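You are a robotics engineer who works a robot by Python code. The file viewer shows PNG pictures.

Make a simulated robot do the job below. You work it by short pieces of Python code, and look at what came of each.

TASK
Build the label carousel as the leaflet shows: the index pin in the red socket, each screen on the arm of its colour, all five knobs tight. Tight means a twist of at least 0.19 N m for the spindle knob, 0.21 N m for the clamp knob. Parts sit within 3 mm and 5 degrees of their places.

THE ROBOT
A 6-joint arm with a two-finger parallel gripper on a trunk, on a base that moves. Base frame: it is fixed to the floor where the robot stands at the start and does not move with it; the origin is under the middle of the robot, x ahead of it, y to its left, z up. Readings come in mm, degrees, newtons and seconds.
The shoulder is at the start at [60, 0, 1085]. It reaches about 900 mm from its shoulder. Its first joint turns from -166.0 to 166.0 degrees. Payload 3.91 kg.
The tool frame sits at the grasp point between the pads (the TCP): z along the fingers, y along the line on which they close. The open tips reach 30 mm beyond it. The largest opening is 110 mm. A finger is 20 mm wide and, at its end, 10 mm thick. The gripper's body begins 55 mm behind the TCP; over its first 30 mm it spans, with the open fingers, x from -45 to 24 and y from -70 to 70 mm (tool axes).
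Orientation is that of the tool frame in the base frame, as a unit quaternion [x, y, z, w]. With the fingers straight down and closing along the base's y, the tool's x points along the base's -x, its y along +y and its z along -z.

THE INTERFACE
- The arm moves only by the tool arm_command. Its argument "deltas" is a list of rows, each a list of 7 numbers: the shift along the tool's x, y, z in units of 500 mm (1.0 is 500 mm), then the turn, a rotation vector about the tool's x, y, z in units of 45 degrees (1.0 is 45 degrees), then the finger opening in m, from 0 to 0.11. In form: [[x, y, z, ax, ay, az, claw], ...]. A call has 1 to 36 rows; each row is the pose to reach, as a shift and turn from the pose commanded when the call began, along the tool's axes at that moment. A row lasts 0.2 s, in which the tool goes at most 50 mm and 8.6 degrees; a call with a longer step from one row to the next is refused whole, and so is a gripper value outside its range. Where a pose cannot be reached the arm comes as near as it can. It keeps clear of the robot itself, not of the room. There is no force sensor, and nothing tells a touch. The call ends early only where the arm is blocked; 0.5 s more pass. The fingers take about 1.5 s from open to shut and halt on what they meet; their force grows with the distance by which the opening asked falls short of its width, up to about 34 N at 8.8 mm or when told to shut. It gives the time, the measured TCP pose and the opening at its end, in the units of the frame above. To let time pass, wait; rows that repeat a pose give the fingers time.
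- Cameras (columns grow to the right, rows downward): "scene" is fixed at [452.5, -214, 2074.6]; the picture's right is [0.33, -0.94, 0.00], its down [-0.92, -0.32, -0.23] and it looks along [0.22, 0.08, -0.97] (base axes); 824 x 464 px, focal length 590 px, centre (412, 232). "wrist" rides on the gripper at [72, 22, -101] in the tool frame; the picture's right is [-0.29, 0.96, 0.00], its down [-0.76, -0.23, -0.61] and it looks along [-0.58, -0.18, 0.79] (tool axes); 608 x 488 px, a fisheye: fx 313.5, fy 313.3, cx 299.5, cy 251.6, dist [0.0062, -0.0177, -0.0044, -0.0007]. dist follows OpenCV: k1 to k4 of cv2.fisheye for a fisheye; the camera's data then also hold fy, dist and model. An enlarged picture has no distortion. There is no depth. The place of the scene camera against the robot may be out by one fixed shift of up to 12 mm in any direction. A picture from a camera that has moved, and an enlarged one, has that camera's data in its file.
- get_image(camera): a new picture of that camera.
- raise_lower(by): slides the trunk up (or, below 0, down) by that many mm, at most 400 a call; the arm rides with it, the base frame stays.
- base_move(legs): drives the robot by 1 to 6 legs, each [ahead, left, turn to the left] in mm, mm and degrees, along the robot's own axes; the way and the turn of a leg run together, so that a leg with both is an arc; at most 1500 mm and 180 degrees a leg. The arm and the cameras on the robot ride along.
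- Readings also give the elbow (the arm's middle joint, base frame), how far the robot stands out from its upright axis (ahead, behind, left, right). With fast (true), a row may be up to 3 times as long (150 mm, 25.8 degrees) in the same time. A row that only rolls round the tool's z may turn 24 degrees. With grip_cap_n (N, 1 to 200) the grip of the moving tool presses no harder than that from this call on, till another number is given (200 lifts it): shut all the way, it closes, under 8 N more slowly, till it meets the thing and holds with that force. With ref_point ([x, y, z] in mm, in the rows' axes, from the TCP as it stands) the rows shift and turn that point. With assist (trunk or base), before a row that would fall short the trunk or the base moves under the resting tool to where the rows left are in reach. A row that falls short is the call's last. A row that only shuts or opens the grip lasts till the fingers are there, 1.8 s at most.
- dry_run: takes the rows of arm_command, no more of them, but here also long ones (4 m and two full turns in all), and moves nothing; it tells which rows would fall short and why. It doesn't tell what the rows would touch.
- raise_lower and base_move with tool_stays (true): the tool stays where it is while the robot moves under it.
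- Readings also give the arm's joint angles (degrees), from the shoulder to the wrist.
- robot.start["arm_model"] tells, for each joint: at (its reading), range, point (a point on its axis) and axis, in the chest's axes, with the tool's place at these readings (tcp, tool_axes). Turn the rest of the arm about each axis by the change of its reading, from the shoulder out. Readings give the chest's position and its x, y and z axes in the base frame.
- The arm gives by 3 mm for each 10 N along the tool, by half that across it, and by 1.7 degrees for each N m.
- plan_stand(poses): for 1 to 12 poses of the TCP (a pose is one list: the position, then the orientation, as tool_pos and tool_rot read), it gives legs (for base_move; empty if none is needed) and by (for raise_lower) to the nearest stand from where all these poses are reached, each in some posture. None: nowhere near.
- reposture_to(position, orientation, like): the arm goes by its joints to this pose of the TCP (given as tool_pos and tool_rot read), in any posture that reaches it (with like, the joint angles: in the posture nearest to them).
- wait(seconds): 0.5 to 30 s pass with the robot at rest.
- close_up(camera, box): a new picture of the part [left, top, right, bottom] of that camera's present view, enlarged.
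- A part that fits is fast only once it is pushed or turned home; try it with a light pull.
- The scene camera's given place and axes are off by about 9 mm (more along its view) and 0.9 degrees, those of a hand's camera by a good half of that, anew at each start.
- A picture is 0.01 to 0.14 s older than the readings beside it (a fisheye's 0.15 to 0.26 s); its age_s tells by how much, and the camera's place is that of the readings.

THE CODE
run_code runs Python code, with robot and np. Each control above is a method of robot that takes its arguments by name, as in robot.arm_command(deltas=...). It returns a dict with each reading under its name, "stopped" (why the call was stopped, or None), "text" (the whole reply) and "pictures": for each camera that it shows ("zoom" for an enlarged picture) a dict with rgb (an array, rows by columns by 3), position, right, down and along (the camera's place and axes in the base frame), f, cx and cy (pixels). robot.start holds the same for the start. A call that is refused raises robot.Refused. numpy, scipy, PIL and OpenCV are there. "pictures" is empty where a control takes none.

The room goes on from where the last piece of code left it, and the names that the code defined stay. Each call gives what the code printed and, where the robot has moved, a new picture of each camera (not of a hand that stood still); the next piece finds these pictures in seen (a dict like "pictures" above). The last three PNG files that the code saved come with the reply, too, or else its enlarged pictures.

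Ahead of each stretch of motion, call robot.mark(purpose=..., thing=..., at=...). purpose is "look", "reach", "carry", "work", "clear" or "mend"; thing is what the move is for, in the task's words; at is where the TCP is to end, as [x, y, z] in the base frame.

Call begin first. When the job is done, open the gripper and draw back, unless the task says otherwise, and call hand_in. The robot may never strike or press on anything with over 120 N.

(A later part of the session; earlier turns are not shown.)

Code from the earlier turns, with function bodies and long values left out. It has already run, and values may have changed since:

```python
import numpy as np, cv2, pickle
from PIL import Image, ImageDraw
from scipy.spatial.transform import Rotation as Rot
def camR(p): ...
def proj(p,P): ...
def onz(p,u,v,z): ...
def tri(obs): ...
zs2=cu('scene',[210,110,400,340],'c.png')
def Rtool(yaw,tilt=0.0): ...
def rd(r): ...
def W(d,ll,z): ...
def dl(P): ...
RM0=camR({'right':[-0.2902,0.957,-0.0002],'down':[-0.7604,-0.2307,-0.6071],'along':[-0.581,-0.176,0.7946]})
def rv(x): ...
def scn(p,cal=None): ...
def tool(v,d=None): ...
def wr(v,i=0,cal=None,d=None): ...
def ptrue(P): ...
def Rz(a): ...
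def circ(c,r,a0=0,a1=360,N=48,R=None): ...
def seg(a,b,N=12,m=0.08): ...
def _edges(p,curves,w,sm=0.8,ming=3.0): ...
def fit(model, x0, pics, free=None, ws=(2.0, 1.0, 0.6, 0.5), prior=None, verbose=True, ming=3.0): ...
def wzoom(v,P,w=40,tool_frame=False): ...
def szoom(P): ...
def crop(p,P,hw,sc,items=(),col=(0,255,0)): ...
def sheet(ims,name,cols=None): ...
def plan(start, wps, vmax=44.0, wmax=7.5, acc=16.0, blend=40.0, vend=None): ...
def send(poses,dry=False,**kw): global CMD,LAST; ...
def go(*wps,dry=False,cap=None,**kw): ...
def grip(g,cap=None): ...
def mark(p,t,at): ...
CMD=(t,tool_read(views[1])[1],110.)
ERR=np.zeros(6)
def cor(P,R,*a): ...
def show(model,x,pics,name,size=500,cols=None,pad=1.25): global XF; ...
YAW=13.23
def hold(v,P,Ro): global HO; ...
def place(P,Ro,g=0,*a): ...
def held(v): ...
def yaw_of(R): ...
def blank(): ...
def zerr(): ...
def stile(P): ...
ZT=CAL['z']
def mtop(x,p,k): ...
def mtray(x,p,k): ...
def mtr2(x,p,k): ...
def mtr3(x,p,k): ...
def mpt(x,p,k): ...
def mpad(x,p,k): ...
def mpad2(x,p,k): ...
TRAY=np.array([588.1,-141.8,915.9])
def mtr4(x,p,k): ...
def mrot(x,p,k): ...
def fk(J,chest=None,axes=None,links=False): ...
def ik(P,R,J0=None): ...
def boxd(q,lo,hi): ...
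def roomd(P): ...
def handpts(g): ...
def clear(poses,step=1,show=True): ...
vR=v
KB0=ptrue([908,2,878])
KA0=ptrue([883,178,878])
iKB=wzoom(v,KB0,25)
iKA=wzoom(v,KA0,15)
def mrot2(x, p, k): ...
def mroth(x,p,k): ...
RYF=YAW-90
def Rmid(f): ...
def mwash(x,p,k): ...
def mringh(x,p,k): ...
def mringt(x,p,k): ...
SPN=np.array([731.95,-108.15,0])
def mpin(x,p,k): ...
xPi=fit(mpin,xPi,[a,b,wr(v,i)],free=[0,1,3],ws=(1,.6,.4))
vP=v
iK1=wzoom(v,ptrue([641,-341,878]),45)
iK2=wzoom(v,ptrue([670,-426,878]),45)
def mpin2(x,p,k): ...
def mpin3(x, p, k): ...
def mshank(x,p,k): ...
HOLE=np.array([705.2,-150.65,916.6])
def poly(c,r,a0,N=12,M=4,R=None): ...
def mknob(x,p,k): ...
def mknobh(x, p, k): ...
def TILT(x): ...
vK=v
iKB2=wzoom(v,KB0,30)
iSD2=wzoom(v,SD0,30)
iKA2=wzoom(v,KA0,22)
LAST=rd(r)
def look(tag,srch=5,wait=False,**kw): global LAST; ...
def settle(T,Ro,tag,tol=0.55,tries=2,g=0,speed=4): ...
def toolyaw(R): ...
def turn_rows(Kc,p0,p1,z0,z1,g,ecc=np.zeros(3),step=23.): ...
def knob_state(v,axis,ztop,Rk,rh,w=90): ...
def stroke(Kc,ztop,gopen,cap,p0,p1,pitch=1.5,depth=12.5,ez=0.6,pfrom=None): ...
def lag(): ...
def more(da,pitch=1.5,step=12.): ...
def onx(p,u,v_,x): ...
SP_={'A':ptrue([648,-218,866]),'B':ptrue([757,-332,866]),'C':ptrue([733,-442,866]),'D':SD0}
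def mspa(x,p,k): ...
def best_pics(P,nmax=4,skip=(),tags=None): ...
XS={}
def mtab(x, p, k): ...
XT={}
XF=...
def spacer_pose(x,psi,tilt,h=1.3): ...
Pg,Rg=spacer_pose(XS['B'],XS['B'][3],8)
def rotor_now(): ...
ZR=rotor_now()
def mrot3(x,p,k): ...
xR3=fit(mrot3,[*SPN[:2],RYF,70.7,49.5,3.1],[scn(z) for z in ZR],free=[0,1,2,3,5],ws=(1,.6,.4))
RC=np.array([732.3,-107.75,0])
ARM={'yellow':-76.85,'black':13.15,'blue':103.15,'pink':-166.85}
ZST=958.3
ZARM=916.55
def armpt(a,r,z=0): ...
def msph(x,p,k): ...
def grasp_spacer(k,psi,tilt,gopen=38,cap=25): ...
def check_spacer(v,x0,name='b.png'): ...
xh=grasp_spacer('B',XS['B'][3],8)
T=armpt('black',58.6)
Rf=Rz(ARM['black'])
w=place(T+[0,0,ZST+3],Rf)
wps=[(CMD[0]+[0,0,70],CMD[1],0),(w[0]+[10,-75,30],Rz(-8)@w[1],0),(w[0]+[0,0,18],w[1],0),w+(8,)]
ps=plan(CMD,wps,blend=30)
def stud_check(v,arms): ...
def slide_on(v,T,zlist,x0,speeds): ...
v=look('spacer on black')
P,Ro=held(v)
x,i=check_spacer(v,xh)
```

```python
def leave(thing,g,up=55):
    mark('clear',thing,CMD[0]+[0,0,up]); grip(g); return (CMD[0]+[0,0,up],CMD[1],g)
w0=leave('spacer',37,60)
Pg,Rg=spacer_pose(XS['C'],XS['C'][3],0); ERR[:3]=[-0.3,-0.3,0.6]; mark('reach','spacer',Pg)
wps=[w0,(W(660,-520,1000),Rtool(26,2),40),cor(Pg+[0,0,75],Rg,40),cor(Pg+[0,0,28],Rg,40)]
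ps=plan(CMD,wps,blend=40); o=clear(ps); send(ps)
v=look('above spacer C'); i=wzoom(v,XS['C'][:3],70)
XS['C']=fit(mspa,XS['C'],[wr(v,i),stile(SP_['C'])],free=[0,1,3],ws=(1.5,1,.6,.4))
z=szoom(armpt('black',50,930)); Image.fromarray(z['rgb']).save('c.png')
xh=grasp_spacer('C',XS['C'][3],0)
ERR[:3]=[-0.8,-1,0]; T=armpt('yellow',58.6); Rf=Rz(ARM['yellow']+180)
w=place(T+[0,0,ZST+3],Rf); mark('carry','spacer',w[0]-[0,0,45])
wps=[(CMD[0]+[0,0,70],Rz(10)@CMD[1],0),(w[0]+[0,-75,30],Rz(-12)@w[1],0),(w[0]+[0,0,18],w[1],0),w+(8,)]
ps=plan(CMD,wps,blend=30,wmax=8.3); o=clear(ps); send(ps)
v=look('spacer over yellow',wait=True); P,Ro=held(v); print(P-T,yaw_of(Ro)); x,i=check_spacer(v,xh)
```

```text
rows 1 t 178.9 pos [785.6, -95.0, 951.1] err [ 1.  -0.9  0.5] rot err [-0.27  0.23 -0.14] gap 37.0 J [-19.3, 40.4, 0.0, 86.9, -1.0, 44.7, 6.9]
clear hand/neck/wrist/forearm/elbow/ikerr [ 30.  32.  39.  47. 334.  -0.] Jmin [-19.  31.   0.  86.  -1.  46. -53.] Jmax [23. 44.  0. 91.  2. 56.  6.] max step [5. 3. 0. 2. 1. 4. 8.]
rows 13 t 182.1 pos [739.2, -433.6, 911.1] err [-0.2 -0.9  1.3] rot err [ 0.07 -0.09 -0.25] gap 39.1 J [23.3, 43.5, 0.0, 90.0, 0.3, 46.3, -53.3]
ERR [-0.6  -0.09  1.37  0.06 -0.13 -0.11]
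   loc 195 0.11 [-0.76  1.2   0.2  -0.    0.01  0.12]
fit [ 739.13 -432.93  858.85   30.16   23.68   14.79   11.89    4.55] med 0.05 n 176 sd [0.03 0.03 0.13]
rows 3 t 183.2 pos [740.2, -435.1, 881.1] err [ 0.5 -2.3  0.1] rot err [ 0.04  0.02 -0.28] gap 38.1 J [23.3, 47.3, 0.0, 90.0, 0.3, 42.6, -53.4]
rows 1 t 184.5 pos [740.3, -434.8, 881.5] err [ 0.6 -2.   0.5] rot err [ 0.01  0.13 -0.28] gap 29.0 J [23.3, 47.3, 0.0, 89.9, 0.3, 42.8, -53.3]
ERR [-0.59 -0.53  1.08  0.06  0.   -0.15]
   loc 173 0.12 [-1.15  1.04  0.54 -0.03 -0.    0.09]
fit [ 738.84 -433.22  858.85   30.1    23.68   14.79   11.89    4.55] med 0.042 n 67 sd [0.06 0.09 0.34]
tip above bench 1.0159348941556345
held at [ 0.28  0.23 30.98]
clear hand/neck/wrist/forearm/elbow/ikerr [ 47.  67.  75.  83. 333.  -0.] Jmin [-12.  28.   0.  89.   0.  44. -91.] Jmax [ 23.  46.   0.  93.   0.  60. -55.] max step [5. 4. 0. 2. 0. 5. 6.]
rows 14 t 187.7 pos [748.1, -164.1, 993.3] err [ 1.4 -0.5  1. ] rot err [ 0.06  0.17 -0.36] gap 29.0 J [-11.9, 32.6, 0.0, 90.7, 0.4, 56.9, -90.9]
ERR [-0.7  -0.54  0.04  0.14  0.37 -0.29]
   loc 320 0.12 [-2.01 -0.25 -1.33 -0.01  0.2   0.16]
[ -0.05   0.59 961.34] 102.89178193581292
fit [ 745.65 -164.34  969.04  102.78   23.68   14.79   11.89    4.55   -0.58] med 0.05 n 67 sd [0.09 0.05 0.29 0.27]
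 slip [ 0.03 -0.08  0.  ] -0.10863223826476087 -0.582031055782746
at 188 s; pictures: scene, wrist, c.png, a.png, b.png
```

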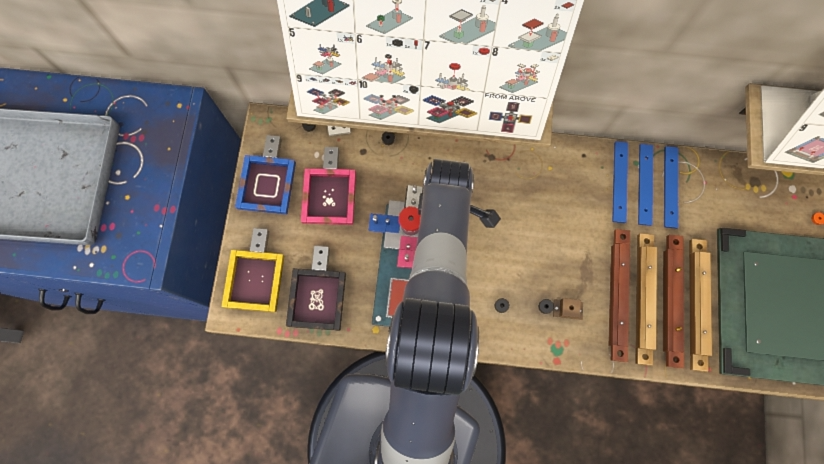

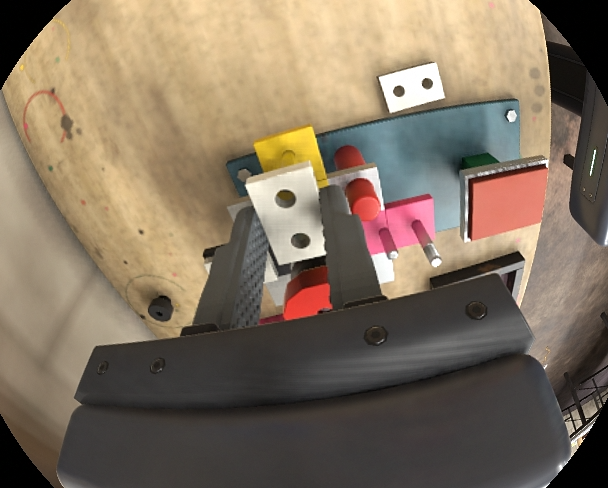

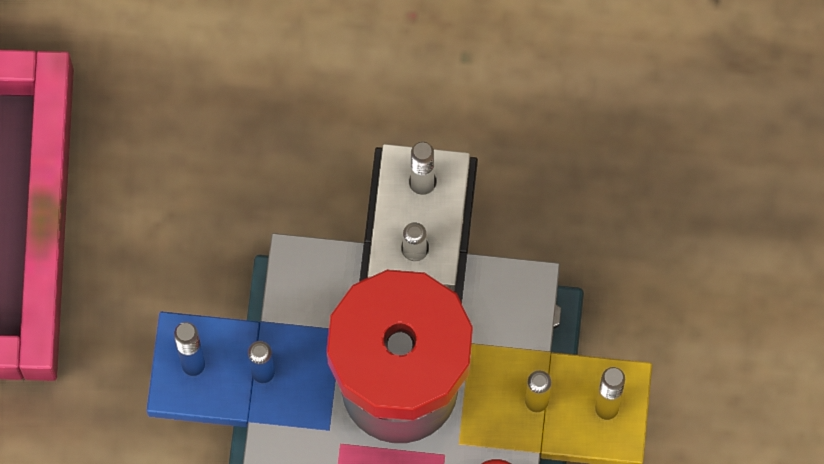

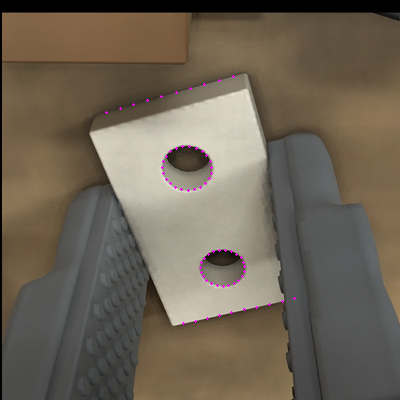

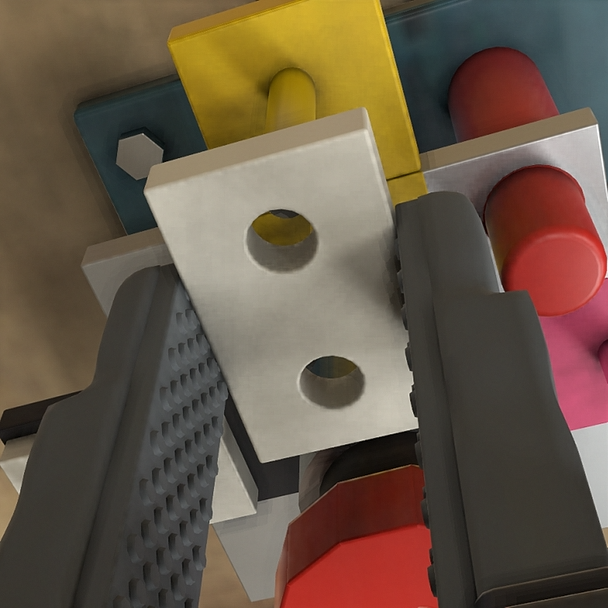

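```python
stud_check(v,['pink']); RC=np.array([732.15,-107.75,0]); T=armpt('yellow',58.6)
ok=slide_on(v,T,[ZST-5,938,ZARM+0.2],xh,[3,5,8])
v=look('spacer on yellow'); P,Ro=held(v); print(P-T); x,i=check_spacer(v,xh,'c.png')
if ok and abs(x[8])<2.5:
    w0=leave('spacer',36,62)
    psi=XS['A'][3]+90; Pg,Rg=spacer_pose(XS['A'],psi,12); ERR[:3]=[-0.3,-0.5,0.8]; mark('reach','spacer',Pg)
    wps=[w0,(Pg-115*Rg[:,2],Rg,58),cor(Pg-60*Rg[:,2],Rg,58),cor(Pg-28*Rg[:,2],Rg,58)]
    ps=plan(CMD,wps,blend=30); o=clear(ps); print([dl(q[0]+30*q[1][:,2]).round() for q in ps]); send(ps)
    v=look('above spacer A'); i=wzoom(v,XS['A'][:3],70)
    XS['A']=fit(mspa,XS['A'],[wr(v,i),stile(SP_['A'])],free=[0,1,3],ws=(1.5,1,.6,.4)); show(mspa,XS['A'],[wr(v,i)],'a.png',400,pad=1.8)
```

```text
stud pink [-0.38 -0.34]
rows 4 t 189.5 pos [748.4, -166.5, 986.1] err [ 1.8 -2.3  1.9] rot err [ 0.06  0.17 -0.36] gap 29.0 J [-11.7, 33.5, 0.0, 91.0, 0.4, 55.8, -91.1]
rows 4 t 190.7 pos [747.3, -166.1, 968.9] err [ 0.7 -1.9 -0. ] rot err [ 0.06  0.17 -0.36] gap 29.0 J [-11.7, 35.0, 0.0, 91.8, 0.4, 53.3, -91.1]
rows 3 t 191.6 pos [748.4, -164.9, 948.9] err [ 1.8 -0.7  1.2] rot err [ 0.05  0.33 -0.45] gap 29.0 J [-11.9, 37.3, 0.0, 92.7, 0.4, 50.2, -91.0]
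ERR [-1.   -0.58  5.22  0.07  0.36 -0.29]
   loc 263 0.11 [-2.61 -0.51  4.17  0.08  0.11  0.02]
[ -0.3   -0.08 921.93]
fit [ 745.12 -165.05  929.63  102.74   23.68   14.79   11.89    4.55   -0.55] med 0.034 n 52 sd [0.08 0.05 0.29 0.31]
 slip [-0.1  -0.13  0.  ] -0.14692076556953282 -0.5531651160907868
rows 1 t 192.2 pos [748.7, -164.8, 949.2] err [ 2.1 -0.6  1.5] rot err [-0.01  0.08  0.12] gap 35.8 J [-11.9, 37.2, 0.0, 92.8, 0.4, 49.9, -91.3]
clear hand/neck/wrist/forearm/elbow/ikerr [ 47.  67.  61.  69. 351.  -0.] Jmin [ -12.   24.    0.   91.    0.   40. -123.] Jmax [  3.  36.   0. 111.  18.  57. -91.] max step [ 6.  5.  0.  7.  5.  7. 11.]
[array([ 692., -325.,  930.]), array([ 692., -325.,  958.]), array([ 668., -337.,  977.]), array([ 630., -355.,  972.]), array([ 595., -371.,  959.]), array([ 593., -363.,  918.]), array([ 593., -357.,  892.]), array([ 593., -355.,  881.])]
rows 8 t 194.2 pos [660.3, -220.0, 909.9] err [ 1.9  0.5 -0.5] rot err [0.01 0.03 0.07] gap 58.2 J [1.1, 34.2, 0.0, 110.3, 17.6, 40.8, -123.6]
ERR [ 0.58 -0.92  4.51  0.1   0.12  0.21]
   loc 267 0.1 [-0.76 -0.75  4.31  0.09  0.09  0.14]
fit [ 654.43 -209.83  858.81   18.69   23.64   14.76   11.9     4.57] med 0.051 n 170 sd [0.03 0.04 0.15]
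at 194 s; pictures: scene, wrist, c.png, a.png
```

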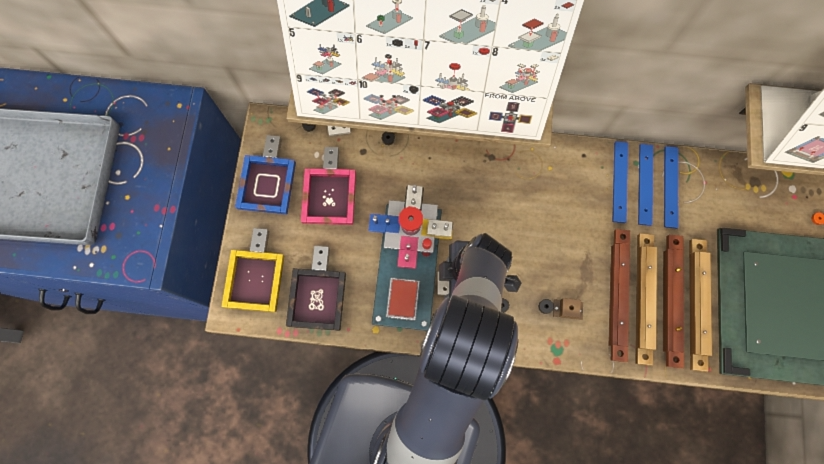

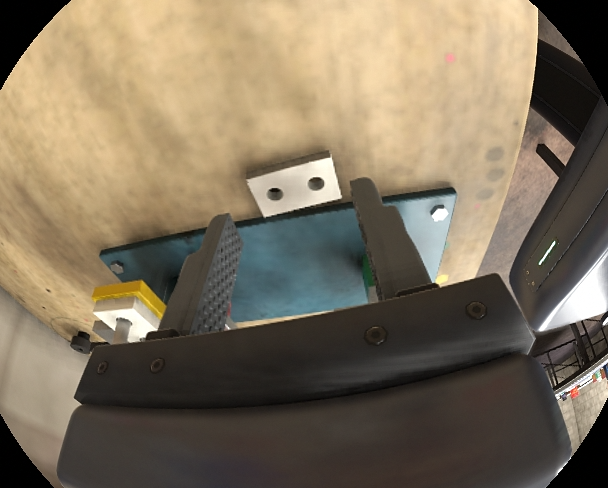

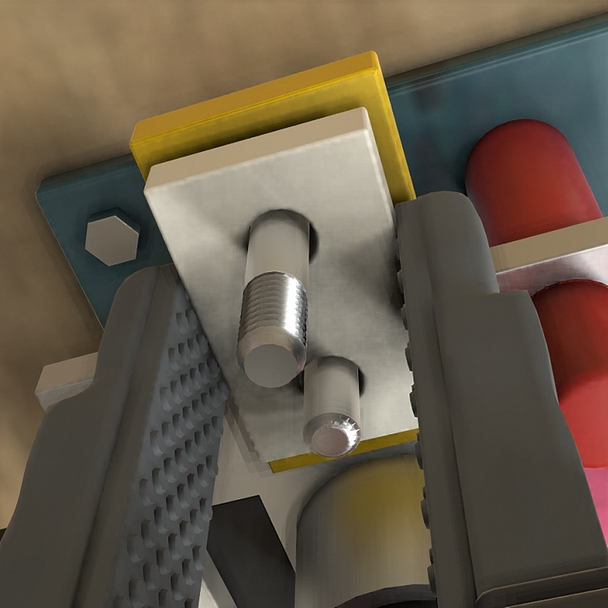

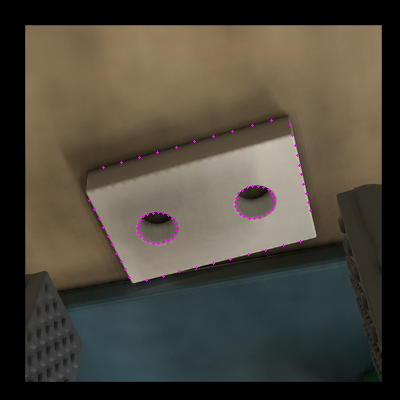

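```python
ERR[:3]=[0.2,-0.3,0.6]; psi=XS['A'][3]+90; Pg,Rg=spacer_pose(XS['A'],psi,12,h=1.2)
go(cor(Pg-10*Rg[:,2],Rg,56),cor(Pg,Rg,56,8)); grip(0,cap=15)
print('gap',LAST['finger_gap'])
if 45<LAST['finger_gap']<49:
    sh=W(-6,-36,0); mark('carry','spacer',CMD[0]+sh)
    c0=CMD[0].copy(); R=CMD[1]
    go((c0+[0,0,7]+0.15*sh,R,0),(c0+[0,0,7]+0.9*sh,R,0),(c0+sh+[0,0,0.3],R,0,5),blend=8)
    grip(60); XS['A'][:3]+=sh
    Pg,Rg=spacer_pose(XS['A'],XS['A'][3],0); mark('reach','spacer',Pg); ERR[:3]=[0,-0.8,0.8]
    go((CMD[0]+[0,0,20],Rz(-10)@R,58),cor(Pg+[0,0,20],Rg,42),wmax=8.4,blend=25)
    v=look('above spacer A2'); i=wzoom(v,XS['A'][:3],70)
    XS['A']=fit(mspa,XS['A'],[wr(v,i)],free=[0,1,3],ws=(2.5,1.5,1,.6,.4)); show(mspa,XS['A'],[wr(v,i)],'a.png',400,pad=1.8)
```

```text
rows 3 t 195.1 pos [658.2, -217.8, 882.3] err [ 2.  -2.4 -0.8] rot err [-0.09  0.09  0.09] gap 56.3 J [0.2, 38.4, 0.0, 110.9, 19.6, 36.1, -125.3]
rows 1 t 196.1 pos [657.6, -216.5, 884.9] err [ 1.4 -1.1  1.8] rot err [-0.11  0.25  0.11] gap 47.6 J [0.1, 38.3, 0.0, 110.9, 19.4, 36.3, -125.0]
gap 47.6
rows 4 t 197.2 pos [659.9, -253.5, 884.0] err [ 1.6 -1.6  0.6] rot err [-0.09  0.09  0.09] gap 47.6 J [6.2, 38.6, 0.0, 110.1, 18.0, 37.7, -129.8]
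rows 1 t 197.8 pos [658.6, -252.8, 884.8] err [ 0.3 -0.9  1.4] rot err [-0.11  0.25  0.11] gap 59.8 J [6.2, 38.6, 0.0, 110.2, 17.9, 37.6, -129.7]
rows 14 t 201.2 pos [657.7, -247.5, 903.6] err [ 1.1 -2.   2. ] rot err [-0.31 -0.05 -0.42] gap 42.3 J [-1.5, 33.3, 0.0, 113.4, -0.2, 33.1, -16.5]
ERR [ 0.31 -1.56  1.54 -0.22 -0.21 -0.17]
   loc 187 0.13 [-0.76 -0.03 -0.71 -0.07  0.01  0.06]
fit [ 656.   -247.19  858.81   18.75   23.64   14.76   11.9     4.57] med 0.043 n 88 sd [0.04 0.05 0.19]
at 201 s; pictures: scene, wrist, a.png
```

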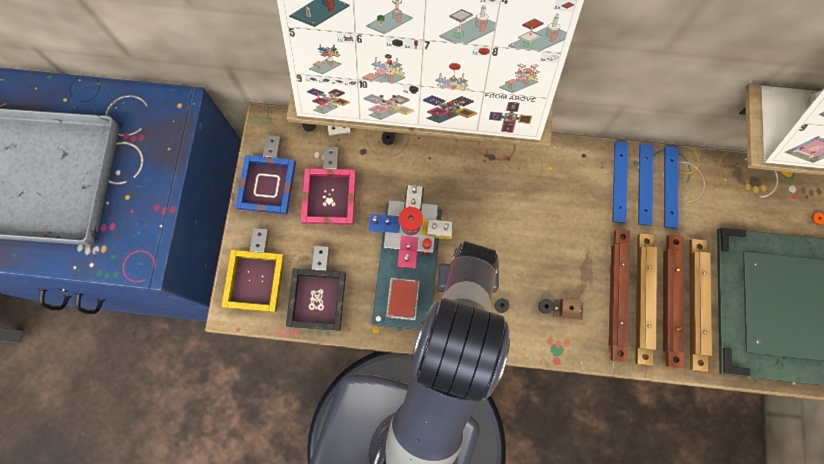

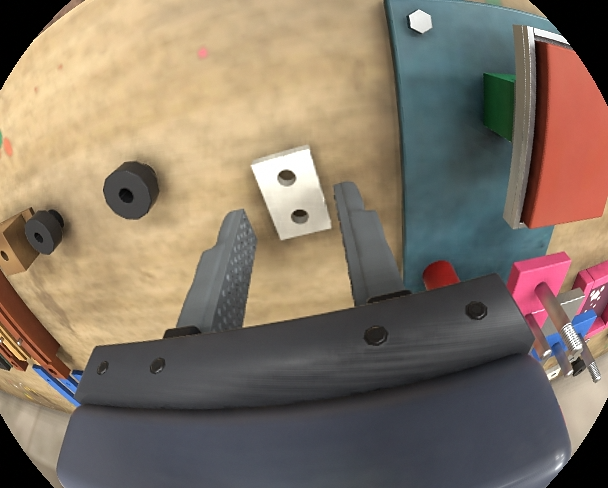

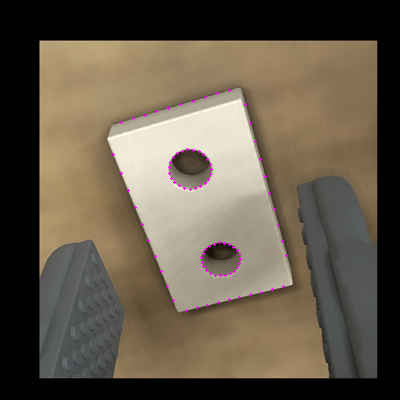

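```python
vA=v; K1=ptrue([641,-341,878]); K2=ptrue([670,-426,878]); iK1b=wzoom(v,K1,45); iK2b=wzoom(v,K2,35); iTs=wzoom(v,TRAY+W(0,-25,-10),110)
Image.fromarray(v['pics'][iTs]['rgb']).save('c.png')
ERR[2]=1.0; xh=grasp_spacer('A',XS['A'][3],0)
ERR[:3]=[0.6,-1.8,0.2]; T=armpt('pink',58.6); Rf=Rz(ARM['pink']+180)
w=place(T+[0,0,ZST+3],Rf); mark('carry','spacer',w[0]-[0,0,45])
wps=[(CMD[0]+[0,0,95],CMD[1],0),(w[0]+[0,-50,26],w[1],0),(w[0]+[0,0,16],w[1],0),w+(8,)]
ps=plan(CMD,wps,blend=25,wmax=8.3); o=clear(ps); send(ps)
v=look('spacer over pink',wait=True); P,Ro=held(v); print(P-T,yaw_of(Ro)); x,i=check_spacer(v,xh); stud_check(v,['yellow','blue'])
if np.hypot(*(P-T)[:2])<1.0:
    ok=slide_on(v,T,[ZST-5,938,ZARM+0.2],xh,[3,5,8])
    v=look('spacer on pink'); P,Ro=held(v); print(P-T); x,i=check_spacer(v,xh,'b.png')
```

```text
rows 3 t 202.1 pos [656.8, -246.9, 882.4] err [ 1.1 -1.3  1. ] rot err [-0.21  0.08 -0.25] gap 38.3 J [-1.6, 36.7, 0.0, 113.7, -0.3, 29.5, -16.4]
rows 1 t 203.3 pos [657.0, -247.2, 882.2] err [ 1.3 -1.6  0.8] rot err [-0.01  0.23 -0.25] gap 28.8 J [-1.4, 36.8, 0.0, 113.5, 0.4, 29.8, -17.3]
ERR [-0.03 -1.23  1.56 -0.06  0.08 -0.1 ]
   loc 143 0.14 [-1.8   0.21  0.44 -0.17 -0.05  0.12]
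fit [ 655.34 -246.74  858.81   18.49   23.64   14.76   11.9     4.57] med 0.048 n 67 sd [0.05 0.07 0.28]
tip above bench 1.8600650639695004
held at [ 0.28  0.2  31.86]
clear hand/neck/wrist/forearm/elbow/ikerr [124. 128. 129. 137. 359.  -0.] Jmin [-21.  21.   0. 101.   0.  31. -17.] Jmax [ -2.  35.   0. 114.   0.  56.   8.] max step [6. 6. 0. 4. 0. 7. 8.]
rows 10 t 205.6 pos [676.3, -121.3, 993.7] err [ 1.5 -1.9  0.7] rot err [-0.02  0.13 -0.04] gap 28.8 J [-20.8, 25.4, 0.0, 101.9, 0.2, 52.6, 7.5]
ERR [ 0.15 -1.35  0.2  -0.01  0.06 -0.  ]
   loc 519 0.14 [-0.48 -0.37  0.21 -0.    0.03 -0.01]
[ -0.43   0.5  961.3 ] 13.178000117924896
fit [ 674.65 -120.6   969.     13.24   23.64   14.76   11.9     4.57   -0.63] med 0.033 n 67 sd [0.04 0.07 0.26 0.27]
 slip [-0. -0.  0.] 0.0619080137442829 -0.6326060802229934
 stud blue [-0.57 -0.09]
rows 4 t 207.2 pos [676.3, -121.6, 986.9] err [ 1.1 -1.7  1.9] rot err [-0.02  0.13 -0.04] gap 28.8 J [-20.6, 26.3, 0.0, 102.3, 0.2, 51.3, 7.3]
rows 4 t 208.4 pos [677.5, -121.5, 970.4] err [ 2.3 -1.6  0.7] rot err [-0.04  0.25 -0.04] gap 28.8 J [-20.7, 28.3, 0.0, 102.9, 0.2, 48.8, 7.4]
rows 3 t 209.4 pos [676.1, -121.6, 949.9] err [ 0.9 -1.7  1.5] rot err [-0.02  0.13 -0.04] gap 28.8 J [-20.6, 30.7, 0.0, 104.1, 0.2, 45.1, 7.3]
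ERR [ 0.01 -1.62  2.11 -0.05  0.12  0.01]
   loc 399 0.13 [-0.72  0.49  0.51 -0.1   0.02 -0.03]
[ -0.17  -0.29 918.66]
fit [ 674.88 -121.33  926.36   13.21   23.64   14.76   11.9     4.57   -0.63] med 0.057 n 50 sd [0.06 0.09 0.31 0.37]
 slip [-0.05  0.05  0.  ] 0.016698496122574014 -0.6317026566933255
at 209 s; pictures: scene, wrist, c.png, a.png, b.png
```

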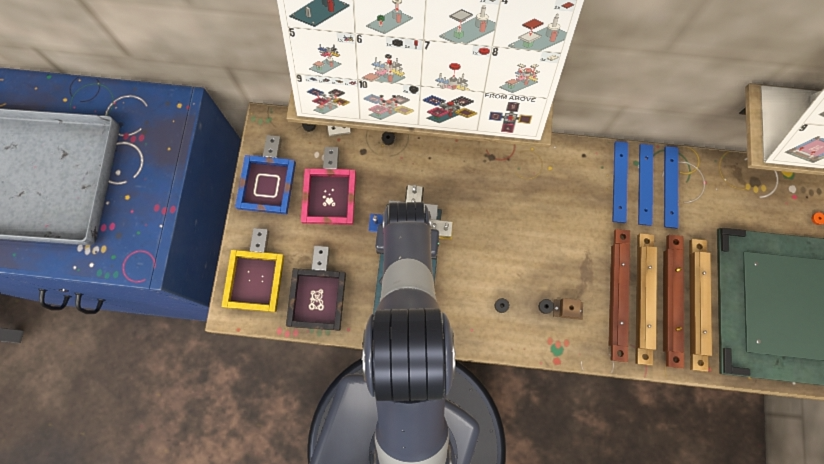

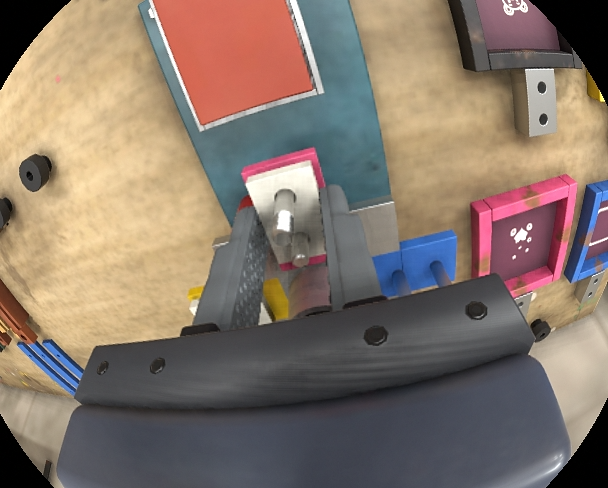

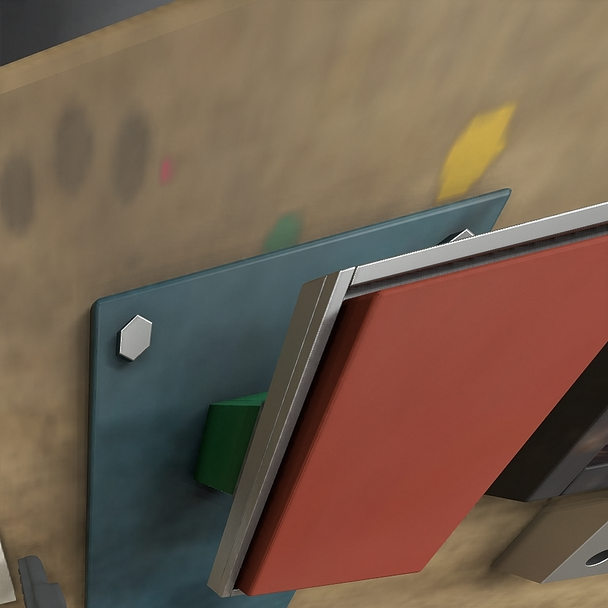

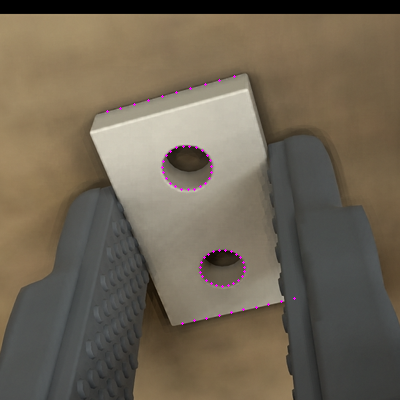

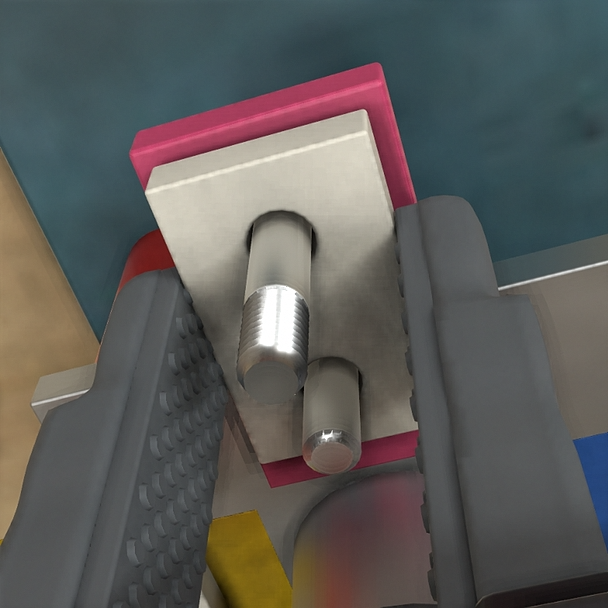

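```python
lib15=r'''
def surf(xs,ys,zs,st=7.):
    g=[np.linspace(a,b,max(2,int(abs(b-a)/st)+2)) for a,b in(xs,ys,zs)]; P=np.stack(np.meshgrid(*g,indexing='ij'),-1)
    m=np.zeros(P.shape[:3],bool); m[[0,-1]]=True; m[:,[0,-1]]=True; m[:,:,[0,-1]]=True; return P[m]
CAMP=surf((-19,19),(-19,19),(-30,2))@RM0+np.array([73,24,-100.])
BODY=np.vstack([surf((-26,28),(-60,60),(-128,-55)),surf((-45,-24),(-35,35),(-128,-55)),surf((26,80),(5,35),(-140,-112))])
def fingpts(g):
    out=[]
    for s in(1,-1): out+=[surf((-10,10),(s*g/2,s*(g/2+10.5)),(2,30),4),surf((-10,10),(s*g/2,s*(g/2+16)),(-55,2),5)]
    return np.vstack(out)
OBS={}
def obs_box(name,c,yaw,hx,hy,z0,z1): OBS[name]=(np.array([c[0],c[1],(z0+z1)/2]),Rz(yaw),np.array([hx,hy,(z1-z0)/2]))
def obsd(P,skip=()):
    best=(999,None)
    for k,(c,R,h) in OBS.items():
        if any(k.startswith(s) for s in skip): continue
        q=np.abs((P-c)@R)-h; d=(np.linalg.norm(np.maximum(q,0),axis=1)+np.minimum(q.max(1),0)).min()
        if d<best[0]: best=(d,k)
    return best
def screen_obs(name,c,yaw,z0):
    f=Rz(yaw)@[1,0,0]; obs_box(name+' tab',np.asarray(c)-2*f,yaw,26,14.8,z0,z0+19.7); obs_box(name+' frame',np.asarray(c)-88*f,yaw,61,55,z0,z0+19)
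def clear2(poses,gap=None,skip=(),load=None,dz=0,J0=None,show=True,sub=1):
    ch=np.array(LAST['chest position'])+[0,0,dz]; J=J0; res={}; Js=[]
    def upd(k,d,w,n_):
        if k not in res or d<res[k][0]: res[k]=(round(float(d),1),w,n_)
    for n_,q in enumerate(poses):
        J,e=ik(q[0]-[0,0,dz],q[1],J); P,R,pts=fk(J,ch,LAST['chest axes'],True); Js.append(J); upd('ik',-e,'',n_)
        g=gap if (gap is not None and q[2]<5) else q[2]
        parts={'fingers':fingpts(g),'body':BODY,'camera':CAMP}
        if load is not None: parts['load']=load
        for k,H in parts.items():
            H=q[0]+H@q[1].T; upd(k+'/room',roomd(H).min(),'',n_); upd(k,*obsd(H,skip),n_)
            if k in('body','camera'): upd(k,H[:,2].min()-ZT,'bench',n_)
        ax6=np.cross(pts[5]-pts[3],R[:,2]); ax6/=np.linalg.norm(ax6)+1e-9
        u=(pts[5]-pts[3])/np.linalg.norm(pts[5]-pts[3]); w=np.cross(ax6,u); t=np.linspace(0,2*np.pi,24)
        Wp=np.vstack([pts[5]+s*ax6+42*(np.cos(t)[:,None]*u+np.sin(t)[:,None]*w) for s in(-41,0,41)])
        upd('wrist/room',roomd(Wp).min(),'',n_)
        N=seg(pts[5],pts[5]+80*R[:,2],6,0); upd('neck/room',roomd(N).min()-40,'',n_); d,k=obsd(N,skip); upd('neck',d-40,k,n_)
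        upd('forearm/room',roomd(seg(pts[3],pts[5],20,0)).min()-44,'',n_)
    Js=np.array(Js)
    if show:
        print({k:v for k,v in res.items() if v[0]<(30 if k!='ik' else -0.5)}); print('  Jmin',Js.min(0).round(0),'Jmax',Js.max(0).round(0),'step',abs(np.diff(Js,axis=0)).max(0).round(0) if len(Js)>1 else '')
    return min(v[0] for k,v in res.items() if k!='ik'),Js
'''
open('lib15.py','w').write(lib15); exec(lib15)
# black knobs
def mkb(x,p,k): return poly(x[:3],x[4],x[3],M=3)+[circ(x[:3],x[5],N=20)]
def bright(p,g=2.2): q=dict(p); q['rgb']=np.clip(255*(p['rgb']/255.)**0.6*1.3,0,255).astype(np.uint8); return q
KP={'1':(K1,[wr(vA,iK1b),wr(vP,iK1),stile(K1)]),'2':(K2,[wr(vA,iK2b),wr(vP,iK2),stile(K2)]),'B':(KB0,[wr(vK,iKB2),wr(vR,iKB),stile(KB0)]),'A':(KA0,[wr(vK,iKA2),wr(vR,iKA)])}
ims=[]
for k,(c,pics) in KP.items():
    for p in pics:
        ppm=p['f']/((c-p['position'])@camR(p)[2]); hw=int(32*ppm); I,o=crop(bright(p),c,hw,150/hw); ims.append(I); print(k,o)
    if len(pics)==2: ims.append(Image.new('RGB',(8,8)))
sheet(ims,'a.png',6)
for k,q in(('pink',((411,119),(515,120),(508,230),(405,228))),('blue',((290,91),(393,100),(377,208),(273,199)))):
    C=np.array([onz(scn(zs2),*a,ZT+16) for a in q]); print(k,((C-XT[k][:3])@Rz(XT[k][3])).round(1).tolist())
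```

```text
1 (48, 34, 0.4966887417218543)
1 (45, 176, 0.7978723404255319)
1 (216, 300, 1.6129032258064515)
2 (137, 97, 0.6756756756756757)
2 (-22, 30, 0.4918032786885246)
2 (480, 302, 1.6129032258064515)
B (241, 230, 1.0344827586206897)
B (58, 91, 0.6521739130434783)
B (313, 161, 1.7241379310344827)
A (100, 125, 0.7692307692307693)
A (105, 121, 0.7731958762886598)
pink [[-27.3, 54.8, -3.5], [-25.3, -56.3, -3.5], [-146.8, -55.3, -3.5], [-147.7, 52.4, -3.5]]
blue [[-26.6, 55.1, -3.6], [-24.6, -56.7, -3.6], [-145.4, -58.9, -3.6], [-147.7, 51.3, -3.6]]
at 209 s; pictures: a.png
```

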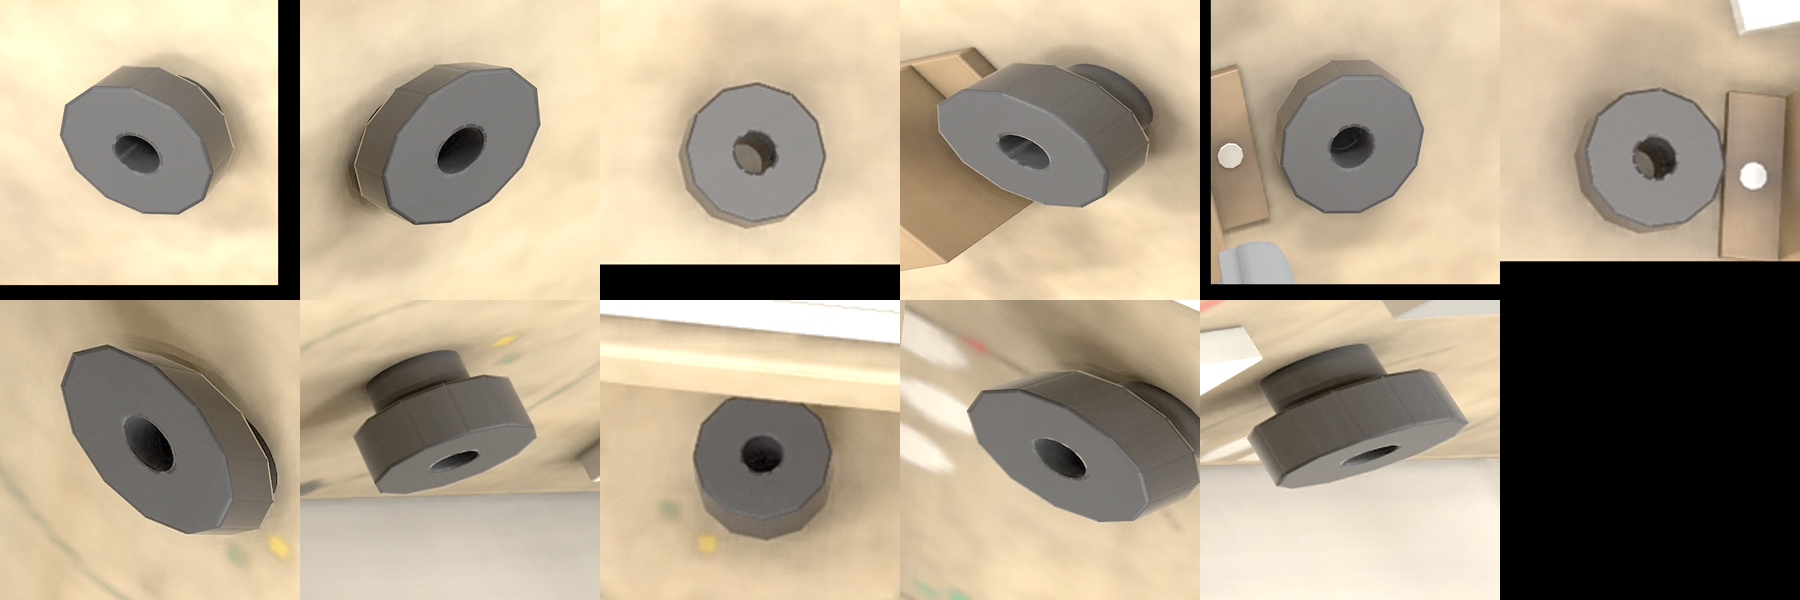

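```python
offs={'1':[(48,34,0.49669),(45,176,0.79787),(216,300,1.6129)],'2':[(137,97,0.67568),(-22,30,0.4918),(480,302,1.6129)],'B':[(241,230,1.03448),(58,91,0.65217),(313,161,1.72414)],'A':[(100,125,0.76923),(105,121,0.7732)]}
hc={'1':[(137,153),(161,148),(155,153)],'2':[(125,149),(152,146),(155,158)],'B':[(149,144),(153,160),(162,155)],'A':[(159,158),(169,155)]}
XK={}; ims=[]
for k,(c,pics) in KP.items():
    c,e=tri([(p,u/o[2]+o[0]-.5,v_/o[2]+o[1]-.5) for p,o,(u,v_) in zip(pics,offs[k],hc[k])]); best=None
    for ph in range(0,30,5):
        x=fit(mkb,[*c,ph,15,4.5],pics,free=[0,1,2,3],ws=(1,.6,.4),verbose=False,ming=1.5)
        sc=0
        for p in pics:
            Q,Nn,G=_edges(p,mkb(x,p,0),3,ming=1.5); sc+=np.mean(np.minimum(abs(((proj(p,np.concatenate(mkb(x,p,0)))-Q)*Nn).sum(1)),2))
        if best is None or sc<best[0]: best=(sc,x)
    XK[k]=fit(mkb,best[1],pics,ws=(.5,.3),ming=1.5); print(k,e,dl(XK[k][:3]),XK[k][2]-ZT,XK[k][3]%30)
    p=pics[0]; ppm=p['f']/((c-p['position'])@camR(p)[2]); hw=int(26*ppm); ims.append(crop(bright(p),c,hw,170/hw,mkb(XK[k],p,0),(255,0,255)))
sheet(ims,'a.png')
OBS.clear()
for k in XT: screen_obs(k,XT[k][:3],XT[k][3],ZT)
for k in XK: obs_box('knob'+k,XK[k],0,14,14,ZT,XK[k][2])
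obs_box('plate',SPN-Rz(YAW)@[77,0,0],YAW,128,60,ZT,ZT+12); obs_box('tray',TRAY,YAW,39,29,ZT,922.5)
obs_box('rotor',RC,YAW,50,50,ZT,917); obs_box('armsA',RC,YAW,85,18,908,924.5); obs_box('armsB',RC,YAW,18,85,908,924.5); obs_box('hub',RC,YAW,22,22,900,979.5); obs_box('ipin',HOLE,YAW,9,9,900,941)
for a in ARM: obs_box('stud '+a,armpt(a,70.5),YAW,4,4,910,958.5); obs_box('pin '+a,armpt(a,46.7),YAW,4,4,910,943)
obs_box('holder',xPi,YAW,18,18,ZT,881)
psiD=XS['D'][3]+90
for dz in(0,-150):
  for al in(36,40):
    Pg,Rg=spacer_pose(XS['D'],psiD,al); print(dz,al); clear2([(Pg,Rg,58)],dz=dz)
    Ps,Rs=spacer_pose(W(628,-152,0),13.15,al); clear2([(Ps,Rs,58)],dz=dz)
```

```text
fit [ 647.67 -333.55  872.85   15.64   14.98    4.36] med 0.071 n 160 sd [0.04 0.03 0.07 0.88 0.03 0.05]
1 [0.14 0.11 0.24] [ 557.68 -468.75  872.85] 21.739728487837056 15.641831317402271
fit [ 675.72 -418.84  872.93   12.33   14.98    4.35] med 0.07 n 164 sd [0.04 0.04 0.05 1.01 0.04 0.05]
2 [0.38 0.14 0.3 ] [ 566.13 -558.13  872.93] 21.82026660930353 12.32633777874296
fit [914.69   9.27 872.83  21.49  14.88   4.26] med 0.069 n 160 sd [0.04 0.06 0.07 0.94 0.03 0.04]
B [0.16 0.11 0.22] [ 894.01 -193.6   872.83] 21.72324721031248 21.490476472611952
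fit [887.03 184.7  872.83  16.3   14.84   4.26] med 0.089 n 104 sd [0.07 0.21 0.09 2.04 0.08 0.07]
A [0.03 0.03] [905.91 -16.41 872.83] 21.724937398114434 16.29814943506671
0 36
{'fingers/room': (14.4, '', 0), 'fingers': (5.9, 'knobA', 0), 'camera': (28.8, 'pink frame', 0), 'wrist/room': (17.0, '', 0), 'neck/room': (28.7, '', 0), 'forearm/room': (15.8, '', 0)}
  Jmin [-34.  64.   0.  62. -12.  18.  17.] Jmax [-34.  64.   0.  62. -12.  18.  17.] step 
{'fingers': (6.7, 'black tab', 0), 'body': (27.0, 'tray', 0), 'camera': (28.8, 'black frame', 0)}
  Jmin [-48.  42.   0. 121.  58. -23. -26.] Jmax [-48.  42.   0. 121.  58. -23. -26.] step 
0 40
{'fingers/room': (15.3, '', 0), 'fingers': (6.3, 'knobA', 0), 'camera': (19.2, 'pink frame', 0), 'wrist/room': (23.3, '', 0)}
  Jmin [-34.  63.   0.  66. -22.  12.  26.] Jmax [-34.  63.   0.  66. -22.  12.  26.] step 
{'fingers': (6.0, 'black tab', 0), 'body': (27.0, 'tray', 0), 'camera': (19.2, 'black frame', 0)}
  Jmin [-49.  43.   0. 122.  51. -29. -18.] Jmax [-49.  43.   0. 122.  51. -29. -18.] step 
-150 36
{'fingers/room': (14.4, '', 0), 'fingers': (5.9, 'knobA', 0), 'camera': (28.8, 'pink frame', 0), 'wrist/room': (20.1, '', 0), 'neck/room': (28.7, '', 0), 'forearm/room': (23.1, '', 0)}
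  Jmin [-34.  50.   0.  60.  -7.  34.  11.] Jmax [-34.  50.   0.  60.  -7.  34.  11.] step 
{'fingers': (6.7, 'black tab', 0), 'body': (27.0, 'tray', 0), 'camera': (28.8, 'black frame', 0)}
  Jmin [-48.  15.   0. 117. -50.  26.  77.] Jmax [-48.  15.   0. 117. -50.  26.  77.] step 
-150 40
{'fingers/room': (15.3, '', 0), 'fingers': (6.3, 'knobA', 0), 'camera': (19.2, 'pink frame', 0), 'wrist/room': (29.6, '', 0)}
  Jmin [-34.  49.   0.  64.  -9.  28.  13.] Jmax [-34.  49.   0.  64.  -9.  28.  13.] step 
{'fingers': (6.0, 'black tab', 0), 'body': (27.0, 'tray', 0), 'camera': (19.2, 'black frame', 0)}
  Jmin [-49.  15.   0. 120. -64.  25.  91.] Jmax [-49.  15.   0. 120. -64.  25.  91.] step
at 209 s; pictures: a.png
```

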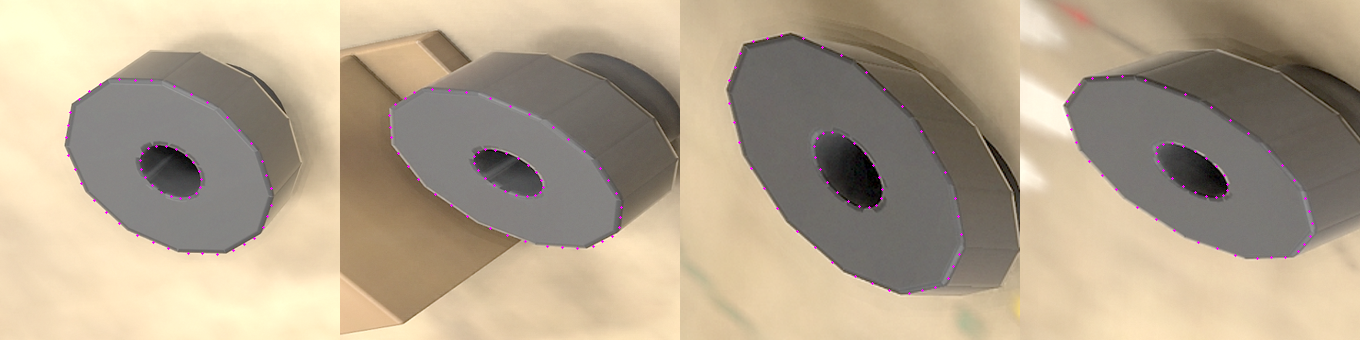

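```python
w0=leave('spacer',36,68); go(w0)
mark('reach','spacer',spacer_pose(XS['D'],psiD,37)[0])
r=robot.raise_lower(by=-170,tool_stays=True); LAST=rd(r); print(r['text'])
Rm_=Rot.from_quat(r['tool_rot']).as_matrix(); print(np.array(r['tool_pos'])-CMD[0],Rot.from_matrix(Rm_@CMD[1].T).as_rotvec(degrees=True))
v=look('trunk lowered')
```

```text
rows 1 t 210.0 pos [676.4, -122.1, 948.7] err [ 1.2 -2.2  0.3] rot err [-0.02  0.13 -0.04] gap 35.9 J [-20.7, 30.9, 0.0, 103.9, 0.2, 45.1, 7.4]
rows 4 t 211.2 pos [675.9, -121.0, 1017.9] err [ 0.7 -1.1  1.5] rot err [-0.02  0.13 -0.04] gap 35.9 J [-20.7, 22.8, 0.0, 100.4, 0.2, 56.7, 7.4]
clock: 214.4
tool_pos: [676.4, -120.7, 1017.7]
tool_rot: [-0.116, 0.993, 0.001, 0.0]
finger_gap: 35.9
joint angles: [-20.8, 11.9, 0.0, 82.2, 0.1, 85.8, 7.5]
elbow: [361.5, -243.1, 1276.3]
trunk travel left (down, up): [-355.0, 235.0]
robot x, y, heading: [261.5, -254.8, 0.1]
stands out: [464.0, 296.0, 296.0, 296.0]
chest position: [262.7, -256.3, 914.9]
chest axes: [[1.0, 0.0033, -0.0004], [-0.0033, 1.0, -0.0007], [0.0004, 0.0007, 1.0]]
[ 1.17 -0.77  1.29] [-0.02  0.13 -0.04]
ERR [-0.   -0.86  1.21 -0.06  0.07  0.02]
   loc 575 0.14 [-1.3   0.06 -0.34 -0.02  0.05  0.03]
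at 214 s; pictures: scene, wrist, 809_zoom.png, 810_zoom.png, 811_zoom.png
```

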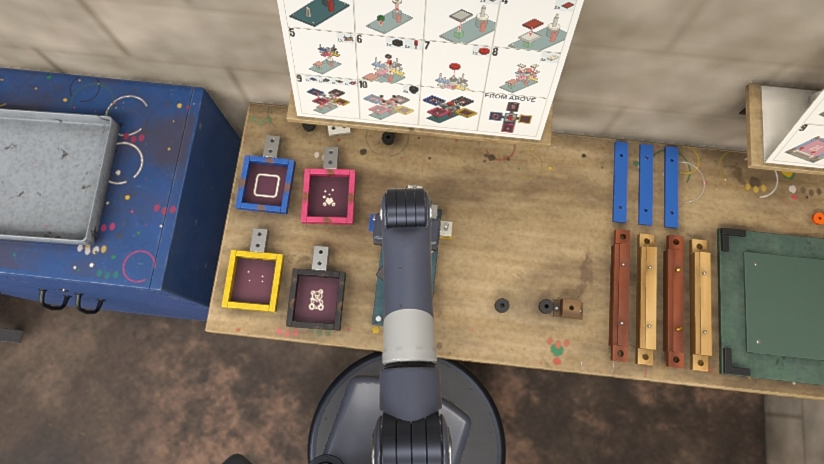

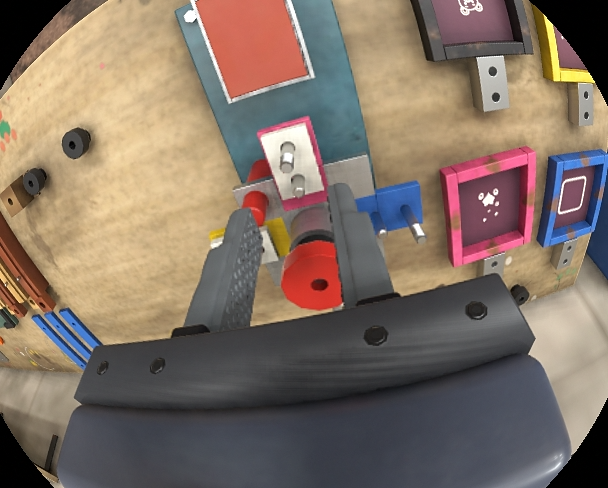

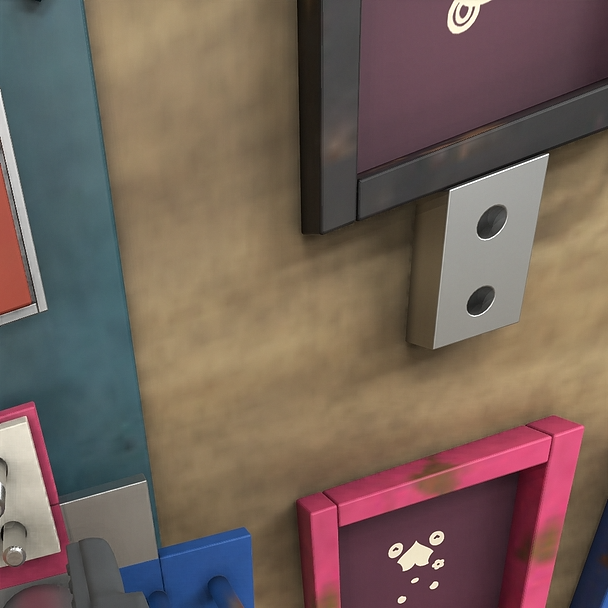

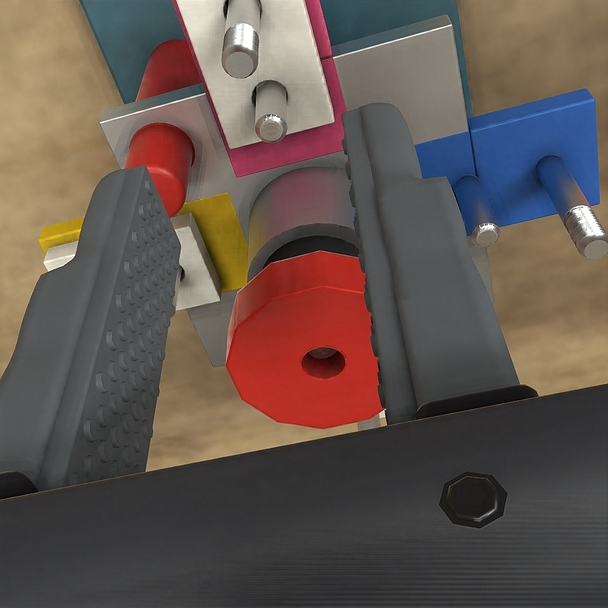

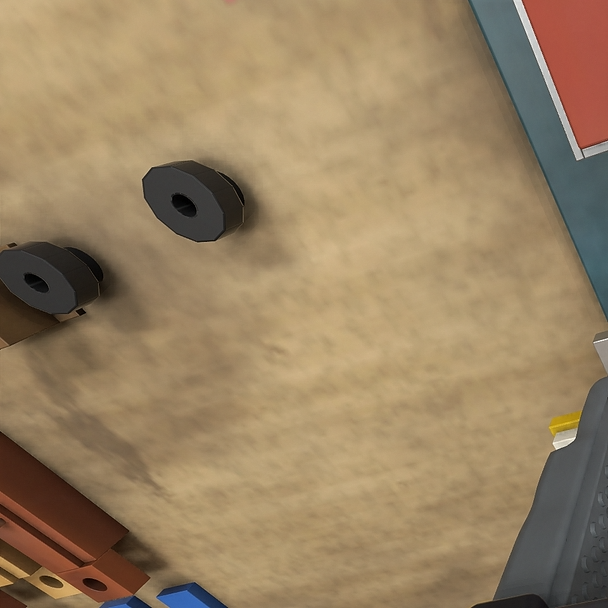

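```python
Pg,Rg=spacer_pose(XS['D'],psiD,37); ERR[:3]=[-0.5,-1.8,-0.5]
def tp(tip,R,g,*a): return (np.asarray(tip,float)-30*R[:,2],R,g)+a
wps=[tp(W(690,-170,1005),Rtool(18,12),50),tp(W(810,-112,960),Rtool(psiD,33),56),cor(Pg-65*Rg[:,2],Rg,56),cor(Pg-35*Rg[:,2],Rg,56)]
ps=plan(CMD,wps,blend=45); m,Js=clear2(ps); print([dl(q[0]+30*q[1][:,2]).round() for q in ps]); print(send(ps,dry=True))
if m>8:
    send(ps); v=look('before spacer D',wait=True); i=wzoom(v,XS['D'][:3],70)
    XS['D']=fit(mspa,XS['D'],[wr(v,i),wr(vK,iSD2)],free=[0,1,3],ws=(1.5,1,.6,.4)); show(mspa,XS['D'],[wr(v,i)],'a.png',400,pad=1.8)
```

```text
{'fingers': (14.7, 'hub', 1), 'body/room': (22.5, '', 6), 'wrist/room': (1.6, '', 9), 'neck/room': (16.3, '', 9), 'forearm/room': (12.3, '', 9)}
  Jmin [-35.  12.   0.  63.  -7.  37.   9.] Jmax [-22.  44.   0.  82.  -0.  85.  15.] step [ 5.  6.  0.  4.  2. 10.  3.]
[array([ 638., -257.,  988.]), array([ 651., -234.,  992.]), array([ 672., -200.,  999.]), array([ 700., -166., 1001.]), array([ 737., -148.,  987.]), array([ 774., -129.,  973.]), array([ 811., -112.,  958.]), array([ 845., -100.,  935.]), array([876., -89., 913.]), array([892., -85., 895.]), array([898., -83., 887.])]
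every row is in reach
at 214 s; pictures: scene, wrist
```

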